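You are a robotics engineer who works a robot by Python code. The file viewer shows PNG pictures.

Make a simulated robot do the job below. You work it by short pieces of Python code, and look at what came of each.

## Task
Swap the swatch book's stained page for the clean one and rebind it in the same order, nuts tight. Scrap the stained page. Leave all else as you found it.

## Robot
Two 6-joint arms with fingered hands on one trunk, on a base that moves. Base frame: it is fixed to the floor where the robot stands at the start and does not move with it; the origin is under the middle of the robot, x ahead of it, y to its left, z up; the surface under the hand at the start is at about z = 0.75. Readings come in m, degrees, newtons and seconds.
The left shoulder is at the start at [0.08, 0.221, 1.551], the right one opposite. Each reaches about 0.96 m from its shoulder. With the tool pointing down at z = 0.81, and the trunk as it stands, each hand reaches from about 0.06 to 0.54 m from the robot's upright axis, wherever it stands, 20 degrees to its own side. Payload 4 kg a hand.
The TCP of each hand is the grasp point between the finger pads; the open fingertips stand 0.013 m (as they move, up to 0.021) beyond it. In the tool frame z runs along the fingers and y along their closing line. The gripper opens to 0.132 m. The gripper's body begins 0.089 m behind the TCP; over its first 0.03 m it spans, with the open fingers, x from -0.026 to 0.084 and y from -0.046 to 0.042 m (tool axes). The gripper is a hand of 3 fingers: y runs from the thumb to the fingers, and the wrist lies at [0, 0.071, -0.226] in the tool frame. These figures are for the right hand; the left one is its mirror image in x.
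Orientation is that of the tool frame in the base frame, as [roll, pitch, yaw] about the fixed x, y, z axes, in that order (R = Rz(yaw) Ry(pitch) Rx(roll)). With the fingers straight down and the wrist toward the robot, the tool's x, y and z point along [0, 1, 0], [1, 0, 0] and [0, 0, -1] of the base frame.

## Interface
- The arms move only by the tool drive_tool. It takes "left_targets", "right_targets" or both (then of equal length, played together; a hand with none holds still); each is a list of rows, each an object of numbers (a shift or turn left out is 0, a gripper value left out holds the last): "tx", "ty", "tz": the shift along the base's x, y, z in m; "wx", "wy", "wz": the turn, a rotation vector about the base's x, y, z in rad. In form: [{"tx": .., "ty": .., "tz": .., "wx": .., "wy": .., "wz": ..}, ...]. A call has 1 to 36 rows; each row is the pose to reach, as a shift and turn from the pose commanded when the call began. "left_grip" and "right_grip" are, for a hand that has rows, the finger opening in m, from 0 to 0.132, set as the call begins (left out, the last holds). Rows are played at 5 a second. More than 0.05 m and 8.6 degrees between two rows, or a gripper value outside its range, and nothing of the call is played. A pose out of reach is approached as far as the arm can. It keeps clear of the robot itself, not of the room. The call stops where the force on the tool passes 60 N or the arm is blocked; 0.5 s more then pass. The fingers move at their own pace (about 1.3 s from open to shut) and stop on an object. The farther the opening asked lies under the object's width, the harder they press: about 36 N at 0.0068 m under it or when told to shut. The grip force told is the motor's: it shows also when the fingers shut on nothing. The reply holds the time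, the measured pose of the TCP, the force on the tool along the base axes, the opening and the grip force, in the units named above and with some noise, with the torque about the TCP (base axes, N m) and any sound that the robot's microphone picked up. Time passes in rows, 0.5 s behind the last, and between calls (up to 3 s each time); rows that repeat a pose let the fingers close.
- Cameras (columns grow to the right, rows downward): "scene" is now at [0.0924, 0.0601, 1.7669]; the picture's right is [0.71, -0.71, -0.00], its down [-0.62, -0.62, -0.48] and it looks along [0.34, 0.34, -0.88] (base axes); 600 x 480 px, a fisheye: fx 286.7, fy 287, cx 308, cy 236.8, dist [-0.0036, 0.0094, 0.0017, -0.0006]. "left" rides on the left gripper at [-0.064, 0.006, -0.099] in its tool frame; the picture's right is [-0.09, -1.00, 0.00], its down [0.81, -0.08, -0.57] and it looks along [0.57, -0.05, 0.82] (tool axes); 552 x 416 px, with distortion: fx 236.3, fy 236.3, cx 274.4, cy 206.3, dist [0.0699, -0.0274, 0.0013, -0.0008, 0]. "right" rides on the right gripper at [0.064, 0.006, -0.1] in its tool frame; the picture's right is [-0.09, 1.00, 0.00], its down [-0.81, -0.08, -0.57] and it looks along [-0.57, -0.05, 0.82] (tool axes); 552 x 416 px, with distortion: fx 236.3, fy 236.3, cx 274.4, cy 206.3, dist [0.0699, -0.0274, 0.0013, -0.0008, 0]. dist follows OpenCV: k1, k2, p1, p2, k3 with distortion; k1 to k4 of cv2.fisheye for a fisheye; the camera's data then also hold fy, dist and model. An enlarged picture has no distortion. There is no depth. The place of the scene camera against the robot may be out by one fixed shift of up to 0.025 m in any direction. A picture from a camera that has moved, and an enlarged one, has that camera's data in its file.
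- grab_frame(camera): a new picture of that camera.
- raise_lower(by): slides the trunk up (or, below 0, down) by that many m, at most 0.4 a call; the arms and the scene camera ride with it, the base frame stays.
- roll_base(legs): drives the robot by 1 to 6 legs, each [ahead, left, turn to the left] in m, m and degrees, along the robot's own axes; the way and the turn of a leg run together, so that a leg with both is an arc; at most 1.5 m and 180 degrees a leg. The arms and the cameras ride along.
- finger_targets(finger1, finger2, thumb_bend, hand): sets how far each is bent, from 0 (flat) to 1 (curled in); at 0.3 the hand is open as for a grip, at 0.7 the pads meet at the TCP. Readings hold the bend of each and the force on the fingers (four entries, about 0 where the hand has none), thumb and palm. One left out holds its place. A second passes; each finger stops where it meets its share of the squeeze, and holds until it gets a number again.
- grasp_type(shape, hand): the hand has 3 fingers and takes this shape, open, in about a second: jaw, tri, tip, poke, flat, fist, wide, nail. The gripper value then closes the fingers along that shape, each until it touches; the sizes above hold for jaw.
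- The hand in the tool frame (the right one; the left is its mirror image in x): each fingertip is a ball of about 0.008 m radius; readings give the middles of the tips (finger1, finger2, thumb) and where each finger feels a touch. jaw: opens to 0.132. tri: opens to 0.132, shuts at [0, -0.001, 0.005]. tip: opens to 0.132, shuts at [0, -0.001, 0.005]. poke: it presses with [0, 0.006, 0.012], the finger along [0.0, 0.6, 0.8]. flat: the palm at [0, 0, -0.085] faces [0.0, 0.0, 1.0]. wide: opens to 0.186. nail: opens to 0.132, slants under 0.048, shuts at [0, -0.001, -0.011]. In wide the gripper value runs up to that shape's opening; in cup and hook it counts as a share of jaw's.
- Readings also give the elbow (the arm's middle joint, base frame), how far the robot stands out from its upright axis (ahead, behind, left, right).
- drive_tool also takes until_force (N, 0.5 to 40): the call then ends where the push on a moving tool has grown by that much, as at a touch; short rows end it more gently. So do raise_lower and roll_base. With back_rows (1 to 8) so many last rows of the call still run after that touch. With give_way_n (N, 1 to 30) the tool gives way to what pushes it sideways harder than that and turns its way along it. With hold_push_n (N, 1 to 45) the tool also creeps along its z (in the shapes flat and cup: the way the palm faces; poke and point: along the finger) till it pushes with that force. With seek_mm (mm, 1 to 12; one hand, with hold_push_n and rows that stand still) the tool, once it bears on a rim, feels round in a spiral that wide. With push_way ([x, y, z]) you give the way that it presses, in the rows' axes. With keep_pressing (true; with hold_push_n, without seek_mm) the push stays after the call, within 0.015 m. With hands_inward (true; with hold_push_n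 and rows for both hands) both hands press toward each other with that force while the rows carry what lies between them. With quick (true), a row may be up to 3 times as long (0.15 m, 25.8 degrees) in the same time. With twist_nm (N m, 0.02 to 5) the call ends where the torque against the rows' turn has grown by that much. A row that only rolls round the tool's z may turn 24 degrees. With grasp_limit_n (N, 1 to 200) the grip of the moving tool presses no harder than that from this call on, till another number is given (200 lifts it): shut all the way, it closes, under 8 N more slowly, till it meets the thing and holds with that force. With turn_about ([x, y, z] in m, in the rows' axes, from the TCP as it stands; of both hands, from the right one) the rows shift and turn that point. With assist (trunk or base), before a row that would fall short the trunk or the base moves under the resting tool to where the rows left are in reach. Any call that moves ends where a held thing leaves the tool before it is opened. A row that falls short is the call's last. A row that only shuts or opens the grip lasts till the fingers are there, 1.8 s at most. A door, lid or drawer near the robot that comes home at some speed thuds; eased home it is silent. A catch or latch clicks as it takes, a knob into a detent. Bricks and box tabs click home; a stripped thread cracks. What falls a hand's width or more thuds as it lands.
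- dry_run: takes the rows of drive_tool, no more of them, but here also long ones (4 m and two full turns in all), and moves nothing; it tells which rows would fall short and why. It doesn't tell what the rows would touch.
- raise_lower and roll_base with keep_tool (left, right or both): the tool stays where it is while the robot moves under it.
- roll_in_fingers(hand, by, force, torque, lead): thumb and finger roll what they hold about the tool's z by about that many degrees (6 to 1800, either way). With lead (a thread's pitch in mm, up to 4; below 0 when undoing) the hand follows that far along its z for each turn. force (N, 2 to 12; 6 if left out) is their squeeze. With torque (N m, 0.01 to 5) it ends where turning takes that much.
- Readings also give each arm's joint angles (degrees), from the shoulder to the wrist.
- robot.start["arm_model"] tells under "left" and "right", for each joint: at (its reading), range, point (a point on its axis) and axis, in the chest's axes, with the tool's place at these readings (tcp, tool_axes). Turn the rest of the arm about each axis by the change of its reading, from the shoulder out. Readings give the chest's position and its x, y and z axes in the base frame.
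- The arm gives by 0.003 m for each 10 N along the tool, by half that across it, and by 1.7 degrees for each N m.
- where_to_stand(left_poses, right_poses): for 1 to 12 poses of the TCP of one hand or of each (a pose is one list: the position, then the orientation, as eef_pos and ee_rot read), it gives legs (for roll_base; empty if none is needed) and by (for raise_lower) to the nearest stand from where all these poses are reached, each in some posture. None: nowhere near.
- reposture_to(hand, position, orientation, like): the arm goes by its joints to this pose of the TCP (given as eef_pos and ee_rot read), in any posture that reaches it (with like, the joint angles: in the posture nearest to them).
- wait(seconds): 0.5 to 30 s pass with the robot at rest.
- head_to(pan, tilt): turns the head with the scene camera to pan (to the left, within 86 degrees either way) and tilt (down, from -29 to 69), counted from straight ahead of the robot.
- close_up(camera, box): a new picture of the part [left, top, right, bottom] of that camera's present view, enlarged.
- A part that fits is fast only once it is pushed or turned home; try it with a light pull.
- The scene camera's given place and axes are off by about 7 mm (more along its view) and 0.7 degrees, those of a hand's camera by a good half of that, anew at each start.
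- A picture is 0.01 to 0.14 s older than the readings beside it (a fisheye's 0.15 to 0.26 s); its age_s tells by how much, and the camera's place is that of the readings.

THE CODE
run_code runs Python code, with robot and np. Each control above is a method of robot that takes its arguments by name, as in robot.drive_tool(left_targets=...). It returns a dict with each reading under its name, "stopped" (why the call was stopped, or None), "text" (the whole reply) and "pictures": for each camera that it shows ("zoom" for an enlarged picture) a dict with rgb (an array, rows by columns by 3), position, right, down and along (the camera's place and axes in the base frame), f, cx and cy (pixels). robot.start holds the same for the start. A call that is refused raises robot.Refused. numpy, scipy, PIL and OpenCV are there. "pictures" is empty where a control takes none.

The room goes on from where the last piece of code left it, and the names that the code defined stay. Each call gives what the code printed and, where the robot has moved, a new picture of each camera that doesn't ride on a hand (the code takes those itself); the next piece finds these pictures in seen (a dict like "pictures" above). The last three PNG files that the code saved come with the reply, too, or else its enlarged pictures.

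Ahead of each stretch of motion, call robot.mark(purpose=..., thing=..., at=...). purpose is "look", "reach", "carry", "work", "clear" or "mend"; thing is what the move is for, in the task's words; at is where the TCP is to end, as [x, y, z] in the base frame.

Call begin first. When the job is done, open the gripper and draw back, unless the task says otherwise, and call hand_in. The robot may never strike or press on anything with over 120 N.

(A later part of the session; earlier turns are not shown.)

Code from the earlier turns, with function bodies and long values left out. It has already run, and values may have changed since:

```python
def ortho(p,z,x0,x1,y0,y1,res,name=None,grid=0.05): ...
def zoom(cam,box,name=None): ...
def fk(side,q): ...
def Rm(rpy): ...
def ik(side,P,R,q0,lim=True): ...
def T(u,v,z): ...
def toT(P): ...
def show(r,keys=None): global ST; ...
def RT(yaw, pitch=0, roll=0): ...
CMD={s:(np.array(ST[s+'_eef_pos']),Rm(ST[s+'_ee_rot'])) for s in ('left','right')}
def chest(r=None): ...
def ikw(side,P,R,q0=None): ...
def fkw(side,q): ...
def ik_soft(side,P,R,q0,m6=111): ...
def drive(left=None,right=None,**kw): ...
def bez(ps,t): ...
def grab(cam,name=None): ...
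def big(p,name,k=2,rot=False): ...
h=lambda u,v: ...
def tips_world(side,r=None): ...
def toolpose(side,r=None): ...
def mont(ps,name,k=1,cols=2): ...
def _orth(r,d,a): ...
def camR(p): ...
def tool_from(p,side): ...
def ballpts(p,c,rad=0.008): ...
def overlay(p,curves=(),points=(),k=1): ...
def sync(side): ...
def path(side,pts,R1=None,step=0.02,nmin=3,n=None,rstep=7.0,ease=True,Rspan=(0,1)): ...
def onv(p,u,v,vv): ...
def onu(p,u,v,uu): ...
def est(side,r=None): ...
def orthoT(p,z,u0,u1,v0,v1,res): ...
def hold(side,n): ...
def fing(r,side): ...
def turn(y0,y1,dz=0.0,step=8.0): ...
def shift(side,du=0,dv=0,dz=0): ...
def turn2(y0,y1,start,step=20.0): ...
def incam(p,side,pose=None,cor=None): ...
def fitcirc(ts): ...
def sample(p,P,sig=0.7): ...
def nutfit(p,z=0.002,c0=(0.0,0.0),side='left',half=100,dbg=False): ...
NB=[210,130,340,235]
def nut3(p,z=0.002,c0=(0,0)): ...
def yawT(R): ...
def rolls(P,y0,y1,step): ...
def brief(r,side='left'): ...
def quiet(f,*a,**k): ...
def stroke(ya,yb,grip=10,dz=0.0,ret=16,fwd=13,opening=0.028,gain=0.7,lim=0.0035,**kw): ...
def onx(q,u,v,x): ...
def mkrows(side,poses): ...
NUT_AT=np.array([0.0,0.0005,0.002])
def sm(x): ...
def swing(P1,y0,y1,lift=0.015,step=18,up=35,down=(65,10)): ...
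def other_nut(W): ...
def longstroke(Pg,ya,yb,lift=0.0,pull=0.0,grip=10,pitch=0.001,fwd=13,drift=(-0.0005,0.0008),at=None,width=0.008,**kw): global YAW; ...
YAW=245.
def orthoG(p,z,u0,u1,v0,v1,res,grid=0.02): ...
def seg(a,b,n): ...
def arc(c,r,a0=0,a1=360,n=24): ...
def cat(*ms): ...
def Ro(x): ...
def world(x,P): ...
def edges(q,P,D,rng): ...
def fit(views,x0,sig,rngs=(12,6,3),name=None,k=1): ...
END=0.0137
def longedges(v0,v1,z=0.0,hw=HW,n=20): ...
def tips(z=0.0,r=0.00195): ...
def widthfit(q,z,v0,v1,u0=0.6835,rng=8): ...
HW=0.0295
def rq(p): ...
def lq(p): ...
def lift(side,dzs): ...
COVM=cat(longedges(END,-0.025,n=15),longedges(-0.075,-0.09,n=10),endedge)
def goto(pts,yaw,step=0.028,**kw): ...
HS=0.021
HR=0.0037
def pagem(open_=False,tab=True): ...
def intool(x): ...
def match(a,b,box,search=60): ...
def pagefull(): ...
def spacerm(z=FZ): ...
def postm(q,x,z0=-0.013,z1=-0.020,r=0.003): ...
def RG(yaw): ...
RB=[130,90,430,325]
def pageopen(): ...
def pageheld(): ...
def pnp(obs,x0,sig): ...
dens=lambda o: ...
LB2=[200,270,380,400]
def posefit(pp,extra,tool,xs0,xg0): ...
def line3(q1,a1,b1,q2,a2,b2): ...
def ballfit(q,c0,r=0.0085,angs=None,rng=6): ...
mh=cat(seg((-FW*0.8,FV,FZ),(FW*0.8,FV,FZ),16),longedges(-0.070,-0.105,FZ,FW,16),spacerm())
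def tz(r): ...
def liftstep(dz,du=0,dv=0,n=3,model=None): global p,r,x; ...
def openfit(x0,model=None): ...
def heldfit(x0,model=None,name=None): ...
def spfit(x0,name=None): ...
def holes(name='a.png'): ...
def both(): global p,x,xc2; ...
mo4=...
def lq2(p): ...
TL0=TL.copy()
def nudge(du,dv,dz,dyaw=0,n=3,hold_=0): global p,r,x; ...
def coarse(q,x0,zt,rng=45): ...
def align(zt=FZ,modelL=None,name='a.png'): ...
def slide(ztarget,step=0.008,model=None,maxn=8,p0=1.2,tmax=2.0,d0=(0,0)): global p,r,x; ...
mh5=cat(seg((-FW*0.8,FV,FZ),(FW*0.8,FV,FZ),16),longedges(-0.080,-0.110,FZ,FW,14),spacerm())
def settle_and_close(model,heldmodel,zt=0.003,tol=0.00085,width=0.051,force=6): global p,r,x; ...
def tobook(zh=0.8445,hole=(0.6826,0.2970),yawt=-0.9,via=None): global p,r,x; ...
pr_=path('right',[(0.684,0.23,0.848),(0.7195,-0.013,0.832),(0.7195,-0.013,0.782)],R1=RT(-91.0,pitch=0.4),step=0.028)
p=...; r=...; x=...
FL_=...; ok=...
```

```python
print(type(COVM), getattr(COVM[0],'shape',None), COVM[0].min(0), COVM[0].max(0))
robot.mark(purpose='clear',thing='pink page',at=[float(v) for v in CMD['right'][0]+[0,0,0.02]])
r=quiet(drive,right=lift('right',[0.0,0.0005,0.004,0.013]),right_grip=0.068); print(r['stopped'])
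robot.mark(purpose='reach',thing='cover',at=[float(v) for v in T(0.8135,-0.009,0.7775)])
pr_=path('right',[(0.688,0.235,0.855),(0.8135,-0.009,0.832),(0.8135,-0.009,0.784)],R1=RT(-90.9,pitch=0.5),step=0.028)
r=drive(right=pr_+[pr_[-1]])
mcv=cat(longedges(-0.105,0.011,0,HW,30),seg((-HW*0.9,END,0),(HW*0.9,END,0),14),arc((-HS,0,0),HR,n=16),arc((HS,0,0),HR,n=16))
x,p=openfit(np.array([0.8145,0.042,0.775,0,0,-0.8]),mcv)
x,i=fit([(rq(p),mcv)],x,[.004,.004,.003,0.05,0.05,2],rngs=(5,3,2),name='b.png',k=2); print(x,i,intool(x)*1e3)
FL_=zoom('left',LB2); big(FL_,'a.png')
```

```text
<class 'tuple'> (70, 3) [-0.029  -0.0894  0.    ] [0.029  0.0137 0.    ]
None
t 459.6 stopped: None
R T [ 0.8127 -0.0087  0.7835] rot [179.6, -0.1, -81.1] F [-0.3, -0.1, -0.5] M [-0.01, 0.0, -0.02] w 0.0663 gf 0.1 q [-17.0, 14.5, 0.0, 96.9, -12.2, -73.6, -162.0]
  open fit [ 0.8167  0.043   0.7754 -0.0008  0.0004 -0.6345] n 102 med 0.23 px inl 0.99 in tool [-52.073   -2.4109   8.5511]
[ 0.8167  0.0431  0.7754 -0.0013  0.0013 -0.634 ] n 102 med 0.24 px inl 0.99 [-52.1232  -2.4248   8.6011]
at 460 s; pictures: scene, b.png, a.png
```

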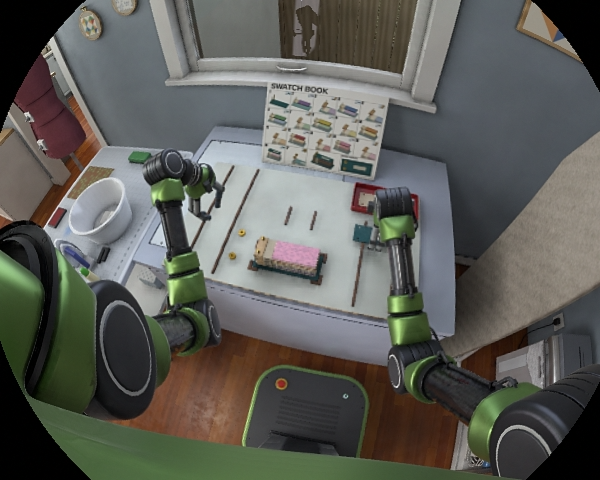

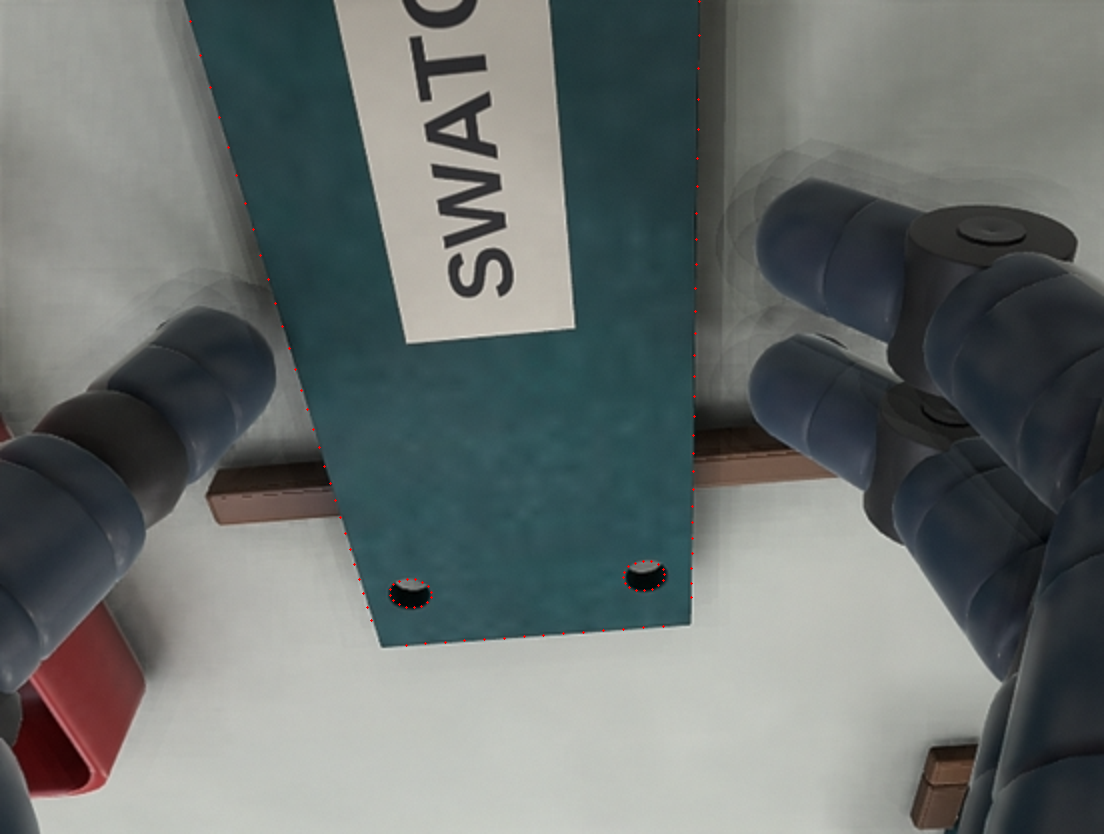

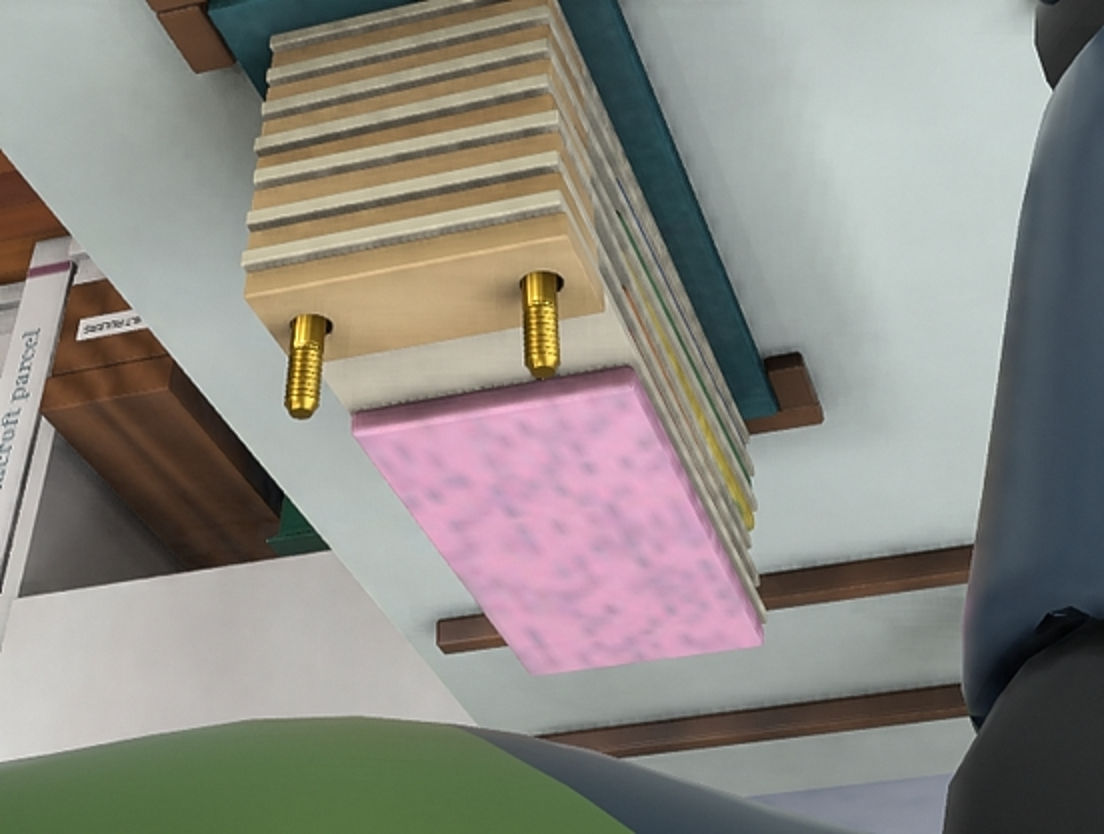

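```python
mcvh=cat(longedges(-0.108,-0.082,0,HW,10),longedges(-0.026,0.011,0,HW,14),seg((-HW*0.9,END,0),(HW*0.9,END,0),14),arc((-HS,0,0),HR,n=16),arc((HS,0,0),HR,n=16))
ok=settle_and_close(mcv,mcvh,zt=0.0022,tol=0.0011); print(ok)
if ok:
    robot.mark(purpose='carry',thing='cover',at=[float(v) for v in T(0.6825,0.245,0.831)])
    r=drive(right=lift('right',[0.002,0.006,0.011,0.015])); x0=x.copy(); x0[2]+=0.015; x,p=heldfit(x0,mcvh,'b.png'); print(tz(r))
    MH=mcvh; mLc=cat(arc((-HS,0,0),HR,n=24),arc((HS,0,0),HR,n=24),seg((-HW,-0.03,0),(-HW,0.008,0),8))
    if abs(x[3])<3.5:
        tobook(zh=0.8465,hole=(0.6829,0.2965),yawt=-0.9,via=[(0.80,0.01,0.855)]); off,yw,zm=align(zt=0,modelL=mLc)
```

```text
None [ 0.8146 -0.0087  0.7786] [0.5, 0.5, 0.2] None
  open fit [ 0.8146  0.0432  0.7744  0.0002  0.0033 -0.1053] n 102 med 0.22 px inl 0.98 in tool [-52.1542   1.5006   3.5046]
None [ 0.8145 -0.0085  0.7785] [-1.1, 0.3, 0.1] None
  open fit [ 0.8141  0.0429  0.7735  0.0037  0.005  -0.0848] n 102 med 0.21 px inl 0.98 in tool [-51.9236   1.4351   3.3575]
None [ 0.8136 -0.008   0.7768] [-0.3, 0.0, -0.6] None
  open fit [ 0.8143  0.0432  0.7735  0.0029  0.0033 -0.1104] n 103 med 0.22 px inl 0.97 in tool [-52.228    0.7772   2.4774]
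closed 0.0545 [2.6, 3.2, 0.1, 0.0, 6.6, 0.0] [0.4, -0.7, 0.4] [0.2, 0.15, 0.53]
  fit [ 0.8147  0.0435  0.7737 -0.1881 -0.029  -0.439 ] n 86 med 0.24 px inl 0.92 in tool [-52.5019   0.3867   2.2744]
True
t 464.3 stopped: None
R T [ 0.8138 -0.0084  0.7904] rot [179.6, -0.1, -81.1] F [-0.2, 1.0, 0.2] M [0.0, 0.01, 0.01] w 0.0545 gf 5.9 q [-17.0, 15.0, 0.0, 97.4, -12.1, -74.6, -162.3]
  fit [ 0.8147  0.0435  0.7893  0.7344 -0.0515 -0.3845] n 85 med 0.18 px inl 0.93 in tool [-52.4691   0.3943   1.6206]
[0.1, -0.5, 0.4]
t 469.1 stopped: None
R T [0.6828 0.2464 0.848 ] rot [179.5, -0.1, -81.6] F [-0.3, 0.9, -0.3] M [0.02, -0.04, 0.01] w 0.0545 gf 6.4 q [-51.2, 23.3, 0.0, 95.3, -30.8, -91.9, -135.3]
[-0.6, 0.0, -0.7]
  fit [ 0.6831  0.2989  0.847   1.3183  0.2017 -0.9064] n 85 med 0.36 px inl 0.71 in tool [-54.9084   0.2932   1.0703]
left fit n 56 med 0.24 px inl 0.95 (np.float64(22.447916666666664), 9, 23) holes tri [0.6629 0.301  0.8462] [0.7046 0.3003 0.8464]
tips - holes mm [-0.75 -1.63] yaw holes -1.34 (left-only -0.27, right -0.91) top z 0.8463
at 469 s; pictures: scene, b.png, a.png
```

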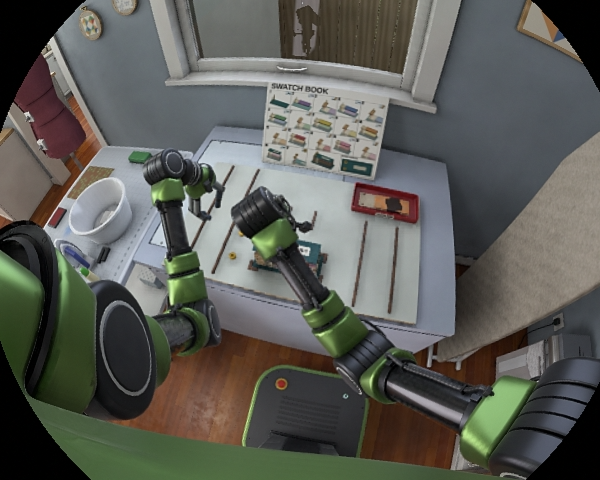

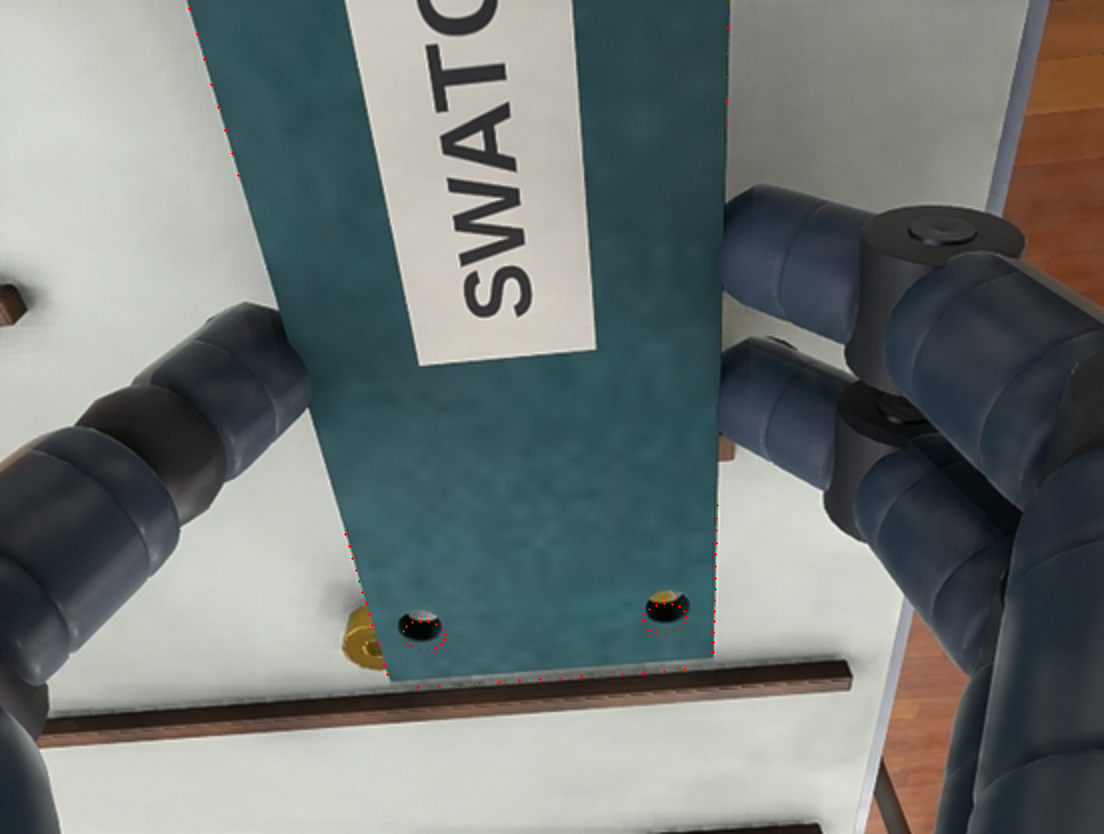

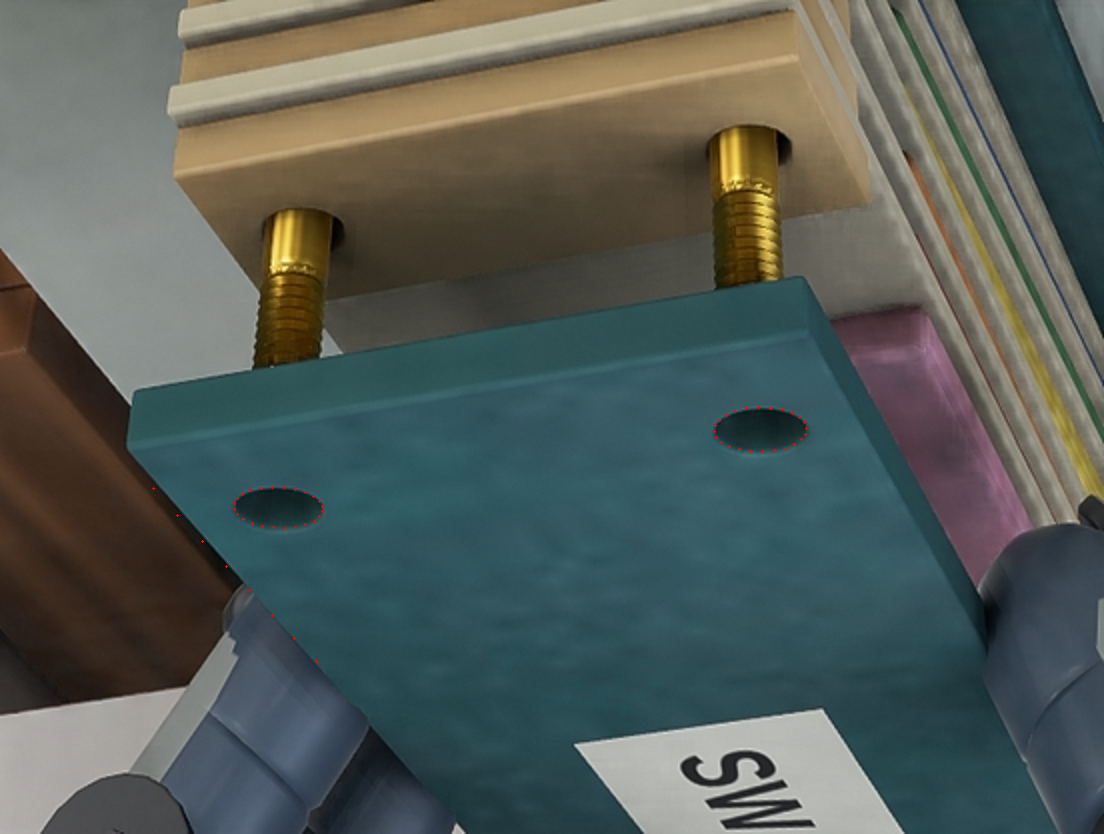

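```python
def heldfit(x0,model=None,name=None,rngs=(10,5,2.5)):
    p=zoom('right',RB); x,i=fit([(rq(p),model or mh)],x0,[.01,.01,.003,2,1,2],rngs=RNG or rngs,name=name,k=2); print('  fit',x,i,'in tool',intool(x)*1e3); return x,p
RNG=(3,2.5,2)
x,p=heldfit(np.array([0.6829,0.2965,0.8465,0.8,-0.2,-0.9]),mcvh,'b.png'); off,yw,zm=align(zt=0,modelL=mLc)
```

```text
fit [ 0.683   0.2963  0.8469  1.2676 -0.1872 -0.9248] n 85 med 0.20 px inl 1.00 in tool [-52.2663   0.3222   1.1956]
left fit n 56 med 0.22 px inl 0.96 (np.float64(24.864583333333332), 5, 17) holes tri [0.6625 0.2993 0.8453] [0.7045 0.2987 0.8456]
tips - holes mm [-0.11  0.06] yaw holes -0.98 (left-only -0.28, right -0.92) top z 0.8455
at 469 s; pictures: b.png, a.png
```

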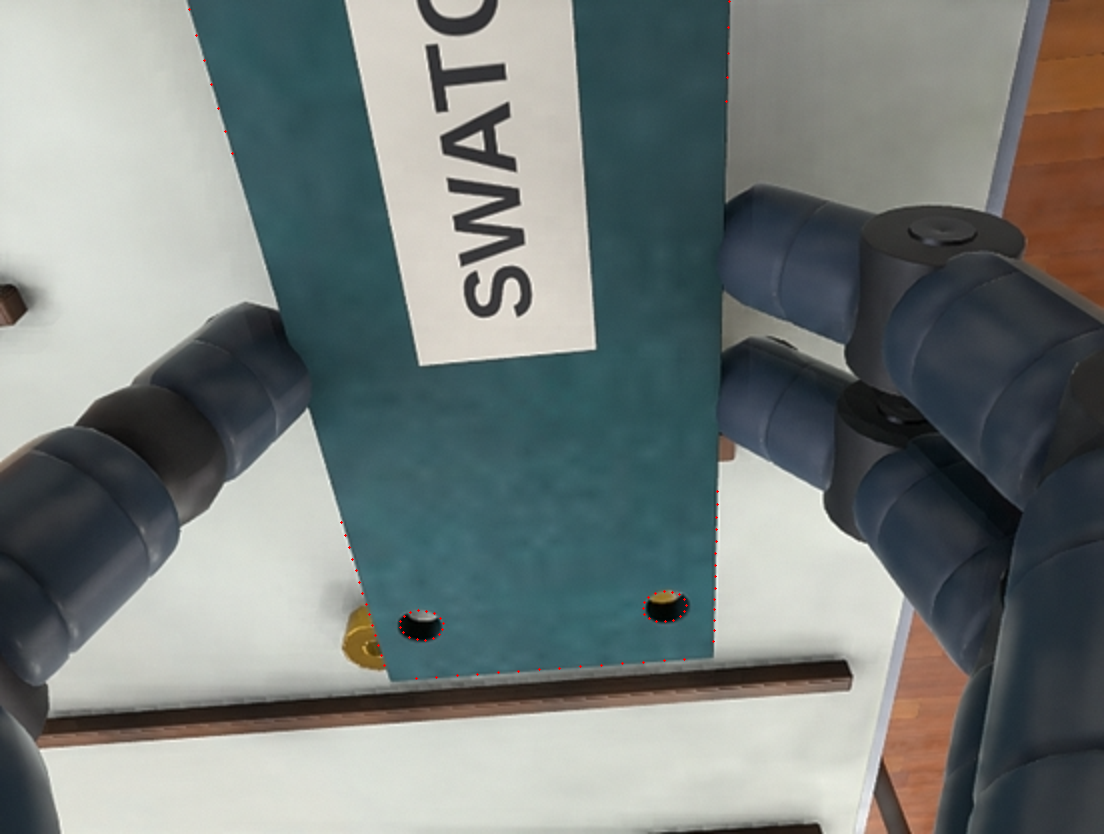

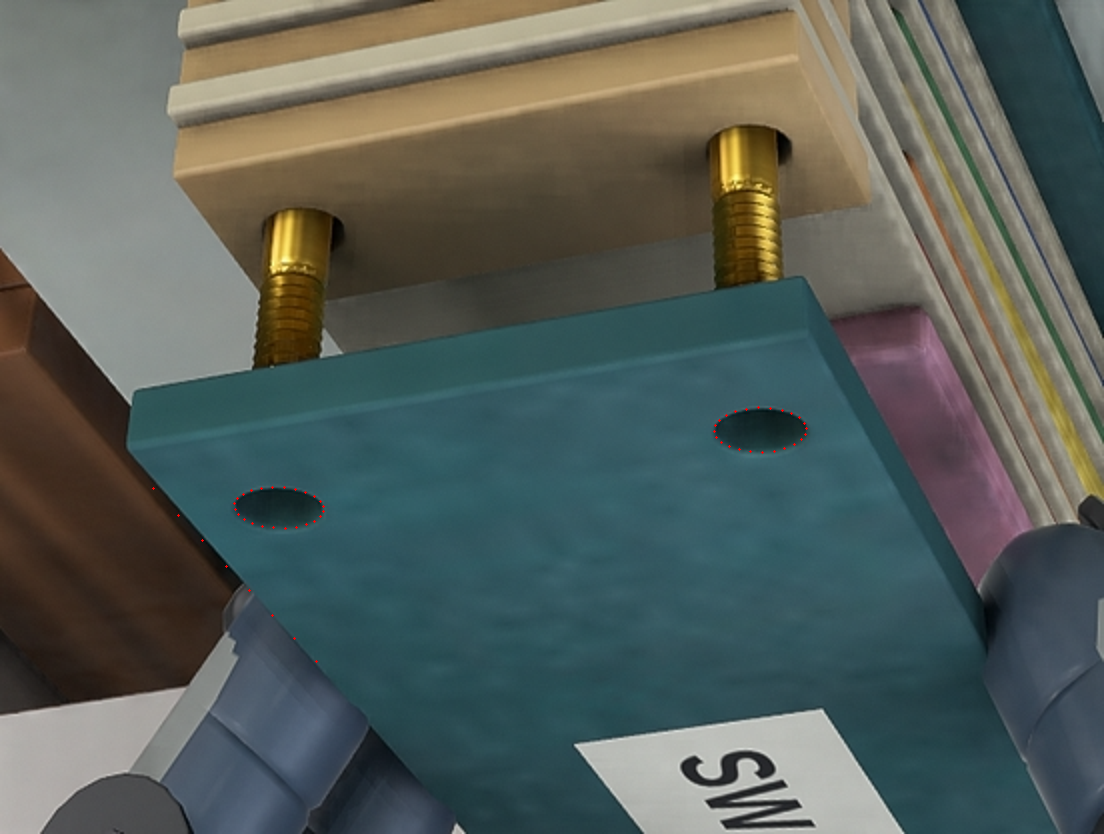

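```python
RNG=(5,3,2)
nudge(0.0,0.0002,-0.0068,n=4)
if x[3]<2.6:
    ok=slide(0.8302,step=0.0056,model=mcvh,p0=1.2,d0=(0,0.0001)); print(ok)
big(p,'b.png'); FL_=zoom('left',LB2); big(FL_,'a.png')
```

```text
None cmd [0.682  0.2442 0.8413] read [0.6815 0.2446 0.8419] F [ 0.05 -0.31  0.7 ] [-0.5, -0.2, 0.3]
  fit [ 0.683   0.2964  0.842   3.258  -0.1574 -0.9332] n 85 med 0.18 px inl 0.99 in tool [-52.1908   0.3396  -0.7071]
at 470 s; pictures: scene, b.png, a.png
```

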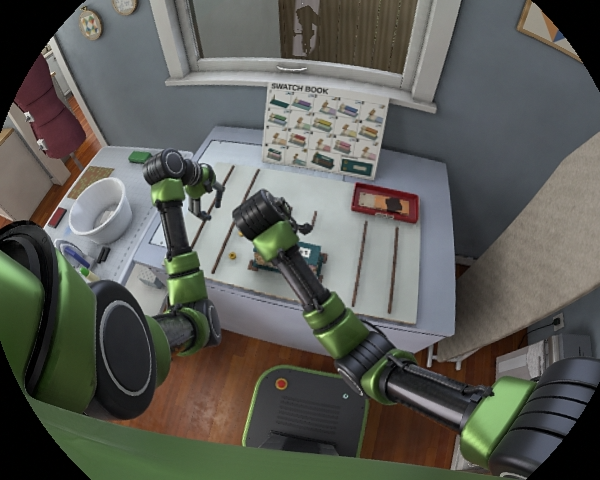

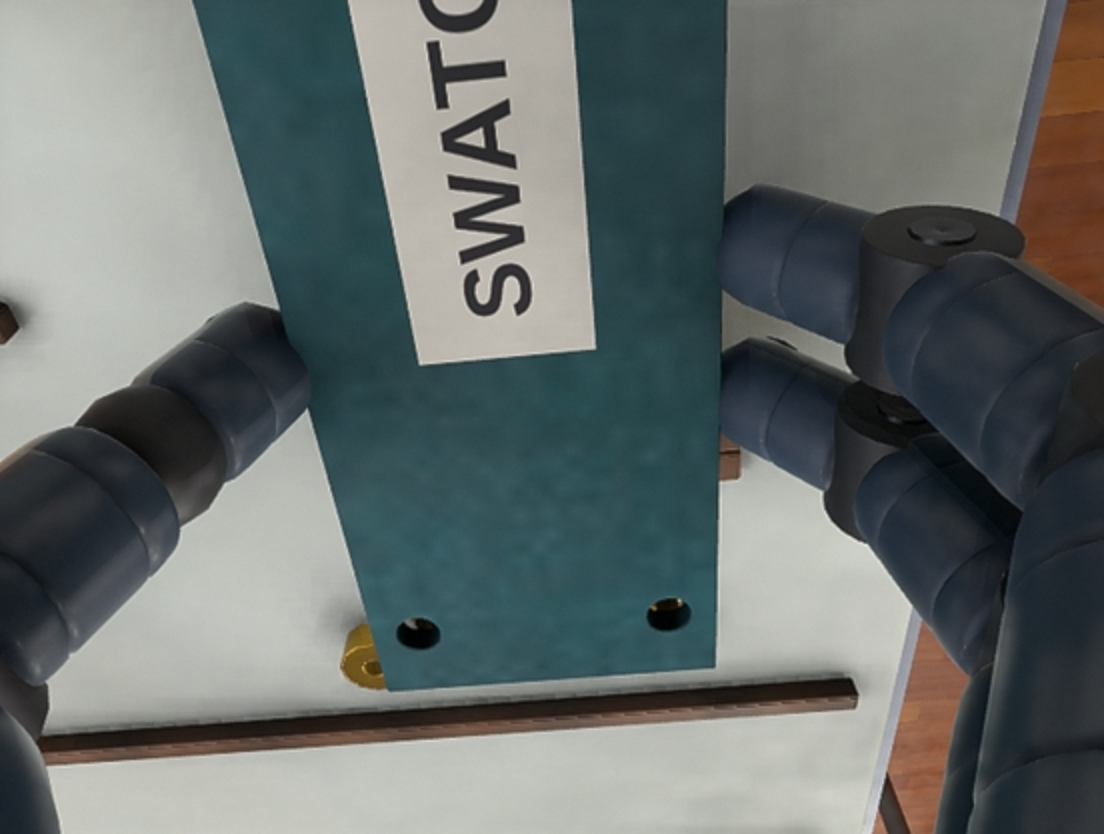

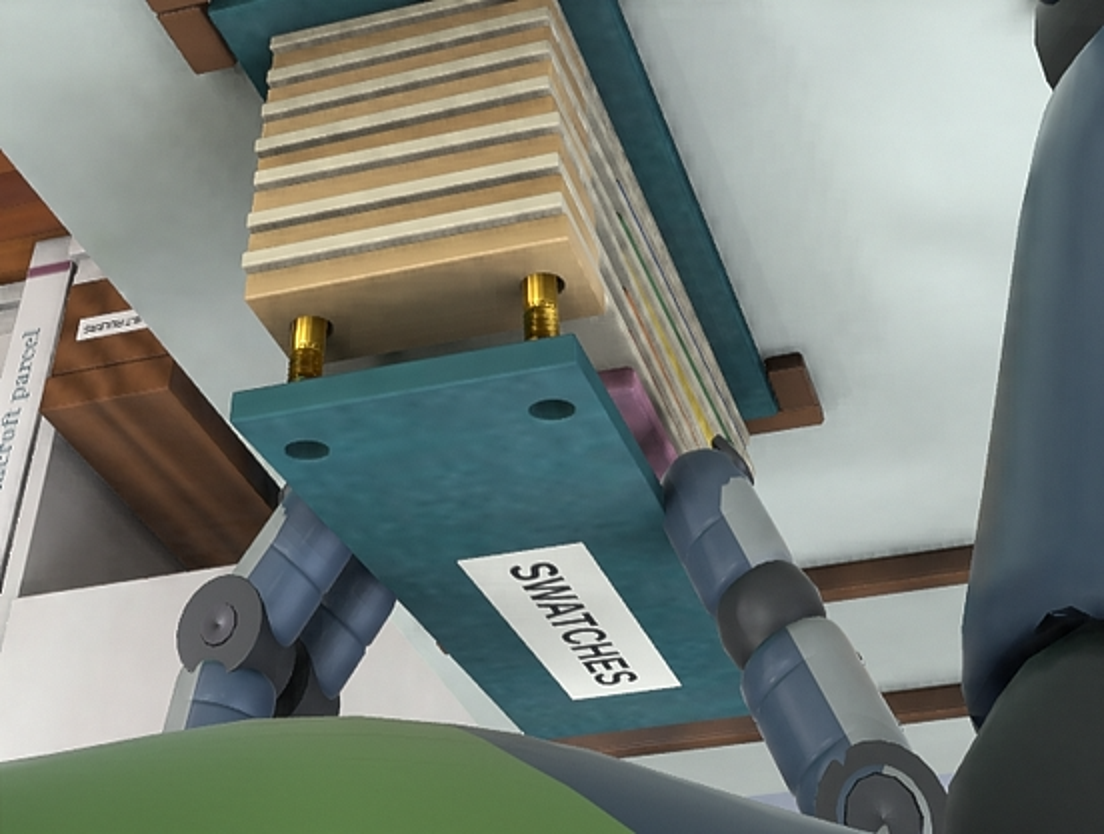

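```python
off,yw,zm=align(zt=0,modelL=mLc)
```

```text
left fit n 56 med 0.25 px inl 0.95 (np.float64(25.0), 9, 21) holes tri [0.6623 0.2974 0.8414] [0.7042 0.297  0.8417]
tips - holes mm [-0.38  1.83] yaw holes -1.14 (left-only -0.25, right -0.93) top z 0.8415
at 470 s; pictures: a.png
```

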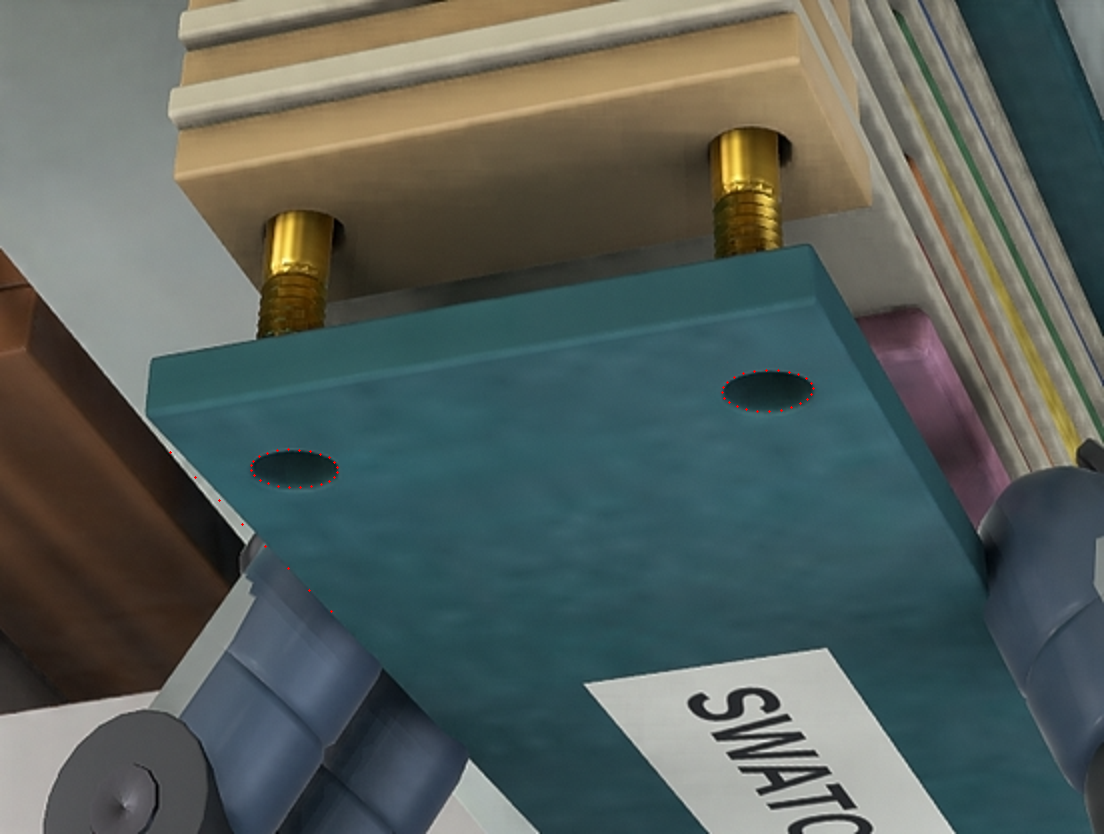

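```python
nudge(-0.0002,0.0014,0.0,n=2,hold_=1); off,yw,zm=align(zt=0,modelL=mLc)
if x[3]<2.3:
    ok=slide(0.8302,step=0.0056,model=mcvh,p0=1.2,d0=(0,0)); print(ok)
    big(p,'b.png'); FL_=zoom('left',LB2); big(FL_,'a.png')
```

```text
None cmd [0.6818 0.2456 0.8413] read [0.6829 0.2463 0.8416] F [-0.32  0.46 -1.4 ] [0.1, 0.3, -0.9]
  fit [ 0.6828  0.2979  0.8406  1.7    -0.1368 -0.9488] n 85 med 0.21 px inl 0.98 in tool [-52.2234   0.2944   0.7537]
left fit n 56 med 0.23 px inl 0.95 (np.float64(25.0), 3, 19) holes tri [0.6625 0.2996 0.8396] [0.7044 0.2988 0.8399]
tips - holes mm [-0.05 -0.14] yaw holes -1.06 (left-only -0.40, right -0.95) top z 0.8397
  fit [ 0.6826  0.2981  0.8359  2.7307 -0.4121 -0.8505] n 85 med 0.17 px inl 0.94 in tool [-52.5072   0.4589  -0.1858]
    cmd [0.6818 0.2456 0.8357] None [0.6828 0.2462 0.835 ] meanF [-0.52  0.84 -0.4 ] touch dz [-0.6, 0.3, -0.5] w 0.0545
  fit [ 0.6826  0.2986  0.8283  0.4276  0.075  -0.9635] n 85 med 0.17 px inl 0.96 in tool [-52.4926   0.2045   1.8496]
    cmd [0.6815 0.2461 0.8302] None [0.6815 0.2459 0.8289] meanF [ 0.37 -0.05 -0.34] touch dz [-0.1, 0.6, -0.1] w 0.0545
True
at 474 s; pictures: scene, b.png, a.png
```

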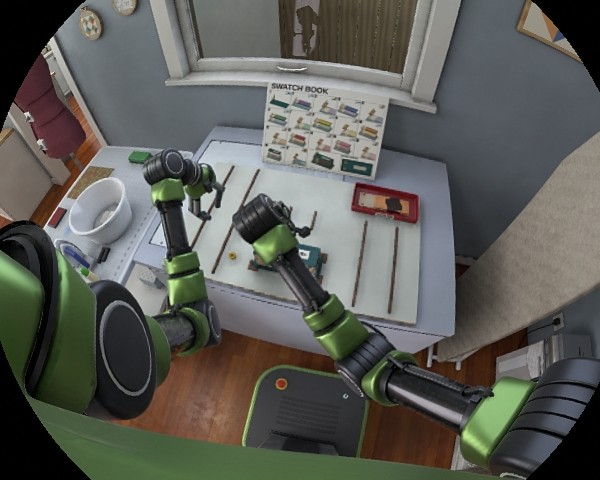

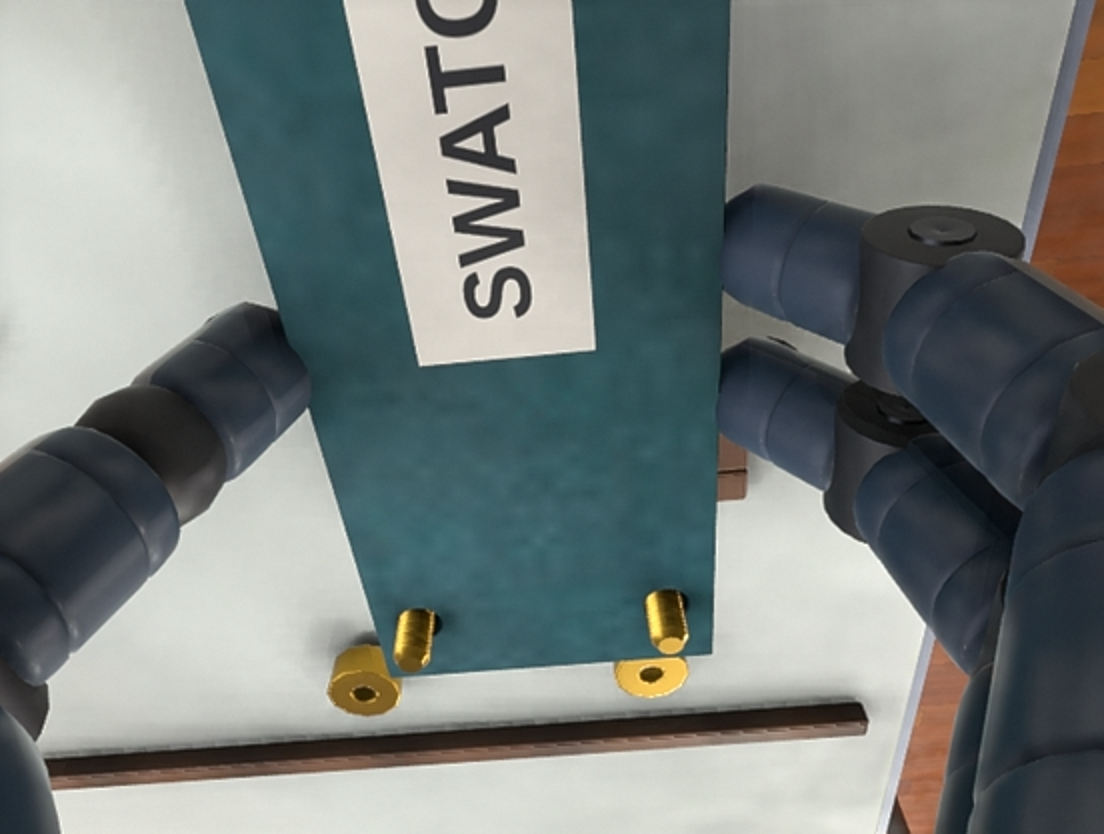

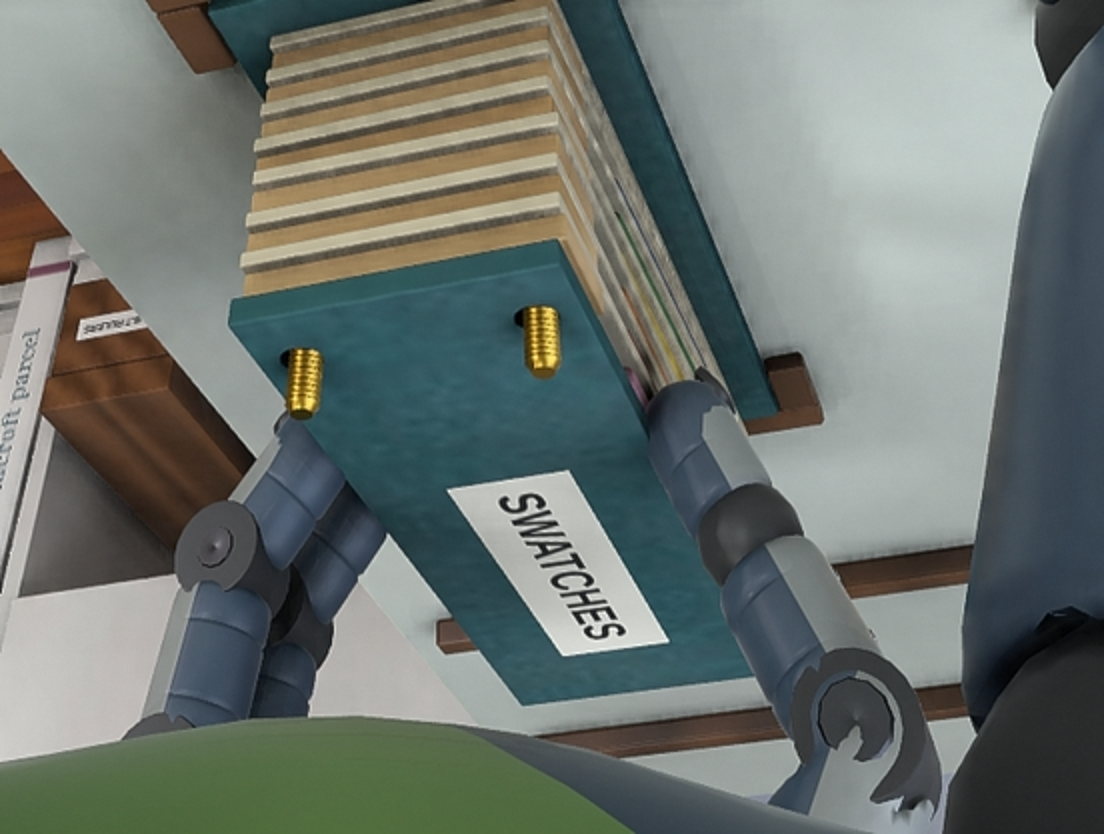

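```python
print(NUT_AT, YAW)
robot.mark(purpose='clear',thing='cover',at=[float(v) for v in T(0.70,-0.04,0.935)])
r=quiet(drive,right=lift('right',[0.0,0.0005,0.004,0.013]),right_grip=0.068); print(r['stopped'])
BOOKL=zoom('left',LB2); big(BOOKL,'c.png')
robot.mark(purpose='reach',thing='nut for the far post',at=[float(v) for v in T(0.7465,0.385,0.776)])
pr_=path('right',[(0.684,0.225,0.885),(0.70,-0.04,0.935)],R1=RT(-90),step=0.028)
pl_=path('left',[(0.7465,0.392,0.825),(0.7465,0.386,0.786)],R1=RT(205),n=len(pr_),Rspan=(0,0.8))
r=drive(left=pl_+[pl_[-1]],right=pr_+[pr_[-1]]); YAW=205
p=zoom('left',NB); X,f=nut3(p,z=0.013); print(X*1e3,f['ph'],f['mad'],toT(CMD['left'][0]+CMD['left'][1]@X)); big(p,'a.png')
pl=grab('left'); big(pl,'b.png')
```

```text
[0.     0.0005 0.002 ] 245.0
None
t 479.3 stopped: None
L T [0.7478 0.3848 0.7849] rot [-179.8, 0.0, -144.8] F [-0.6, 0.3, -0.2] M [0.01, 0.0, -0.05] w 0.0274 gf 0.1 q [19.7, 12.1, 0.0, 100.5, 41.6, -103.9, 108.5]
R T [ 0.6995 -0.04    0.9333] rot [-179.9, 0.0, -79.9] F [0.4, -0.3, 0.6] M [0.02, -0.01, -0.01] w 0.0665 gf 0.1 q [-17.6, 10.4, 0.0, 131.9, -12.0, -103.3, -168.8]
[ 4.6762  2.6232 13.1642] 4.026025528223457 0.010060150687716748 [0.7412 0.3864 0.7728]
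at 479 s; pictures: scene, c.png, a.png, b.png
```

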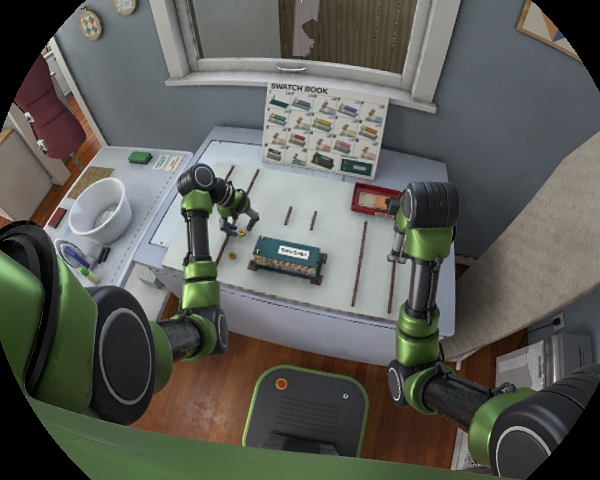

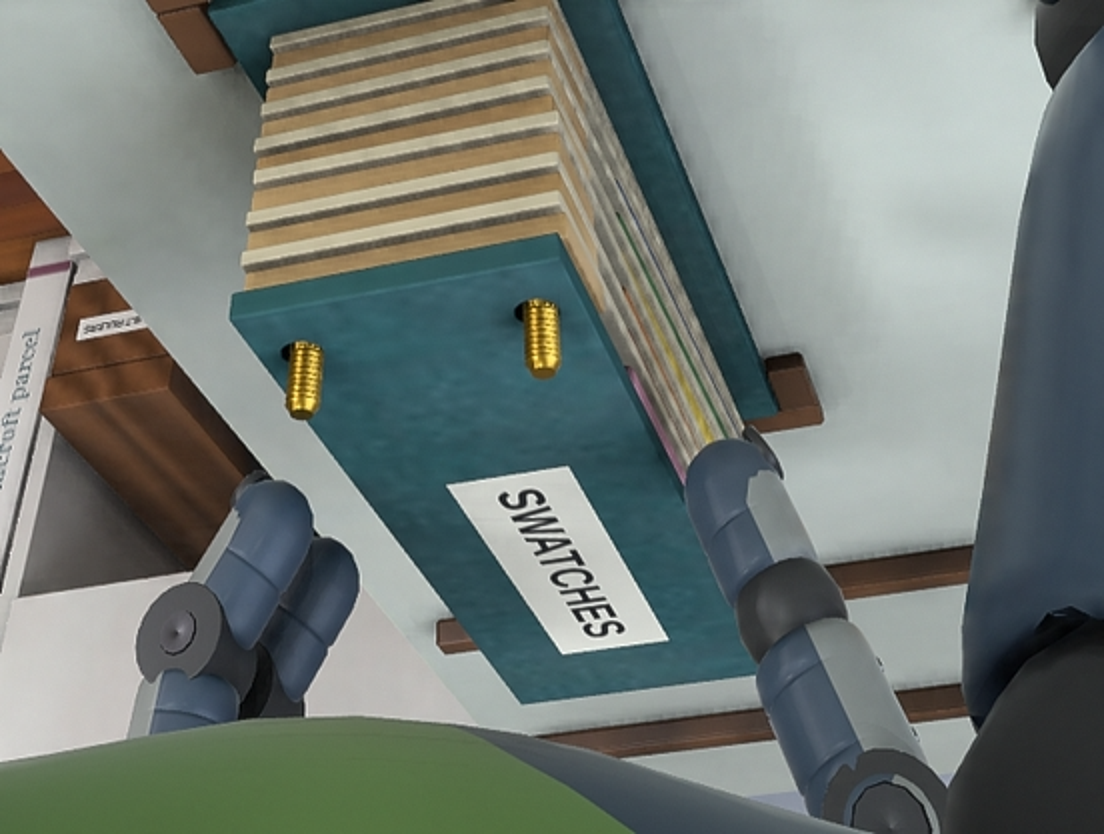

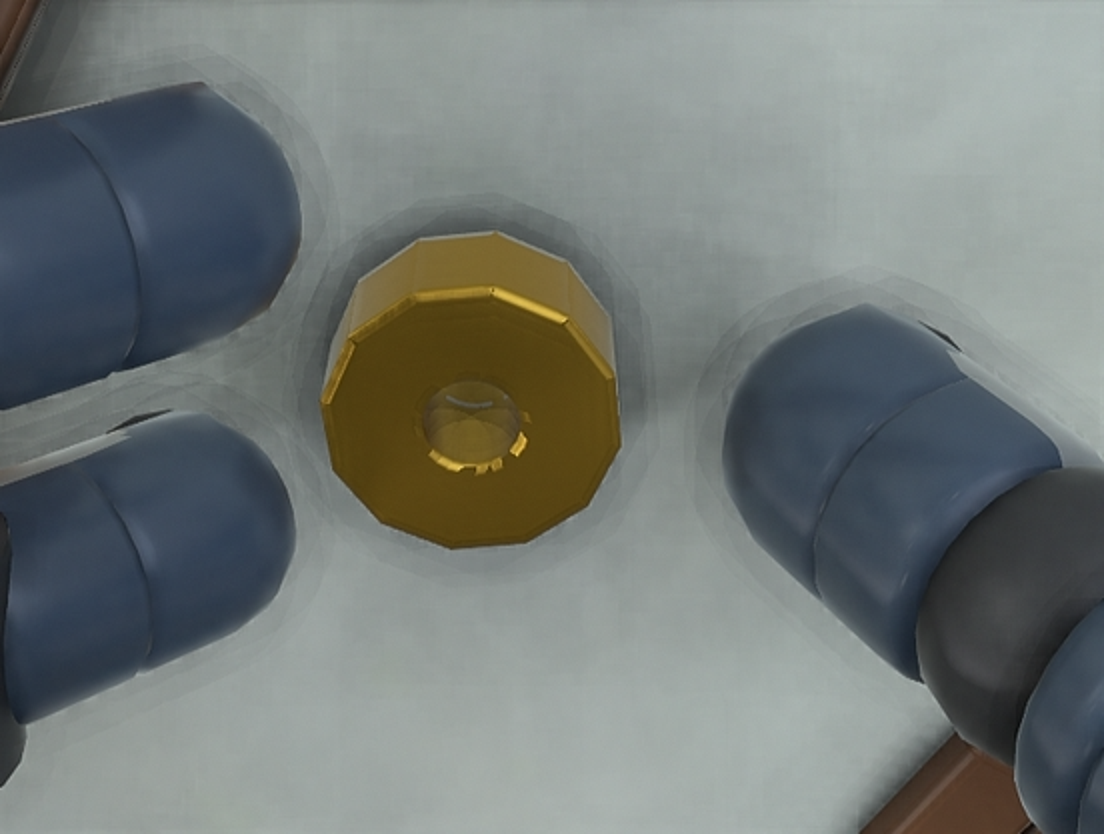

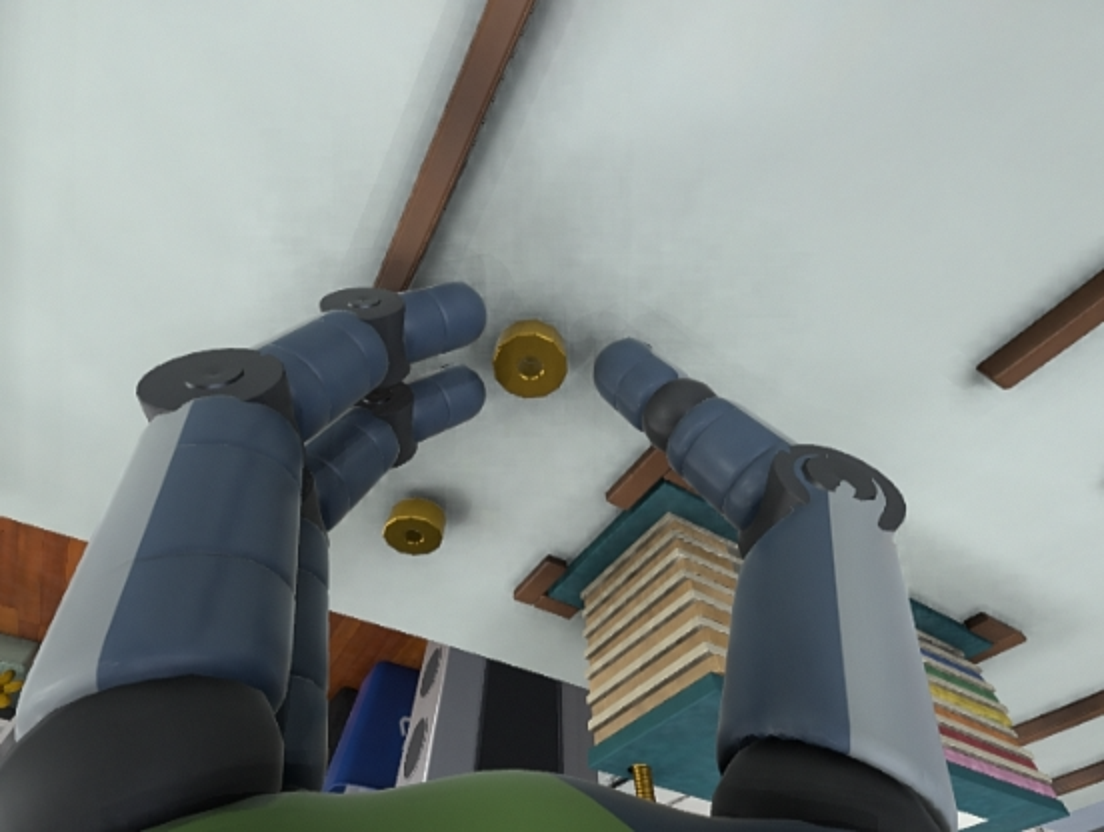

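```python
P,R=CMD['left']; D=R@(X-[0,0.0005,0]); D[2]=-0.0080
r=drive(left=[(P+np.r_[D[:2]*min(1,f*1.6),D[2]*f],R) for f in (0.25,0.6,0.9,1,1)])
p=zoom('left',NB); X,f=nut3(p,z=0.005); print(X*1e3,f['ph'],f['mad'],r.get('left_touch'))
if np.abs(X[:2]-[0,0.0005]).max()<0.0017 and X[2]<0.0056:
    r=drive(left=hold('left',4),left_grip=0.008,grasp_limit_n=10); fing(r,'left')
    p=zoom('left',NB); X,f=nut3(p,z=0.004); print(X*1e3,f['ph'],f['mad'])
big(p,'a.png')
```

```text
t 480.4 stopped: None
L T [0.7426 0.3851 0.7766] rot [-179.8, 0.0, -144.8] F [-0.2, 0.5, 0.2] M [0.0, 0.02, 0.02] w 0.0274 gf 0.0 q [20.0, 11.2, 0.0, 100.3, 41.5, -103.2, 107.4]
[ 1.1104 -0.3957  4.6729] 4.032616097246034 0.011283304456289993 None
t 481.9 stopped: None
L T [0.7425 0.3851 0.7764] rot [-179.8, 0.0, -144.8] F [-1.3, 0.8, -0.5] M [-0.02, -0.01, 0.02] w 0.015 gf 10.2 q [20.0, 11.1, 0.0, 100.3, 41.5, -103.2, 107.4]
  tips [[-0.0121, 0.0141, 0.0045], [0.0119, 0.0138, 0.0051], [-0.0001, -0.0124, 0.0026]] ff [5.0, 4.0, 0.0, 0.0, 7.5, 0.0] touch [[-0.008, 0.0083, 0.004], [0.0076, 0.0108, 0.0034], [0.0008, -0.0074, 0.0035]] meanF [0.23, -0.18, 0.15] {}
[-0.1115  3.4099  2.2406] 13.53338874339023 0.0820999099926398
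at 482 s; pictures: scene, a.png
```

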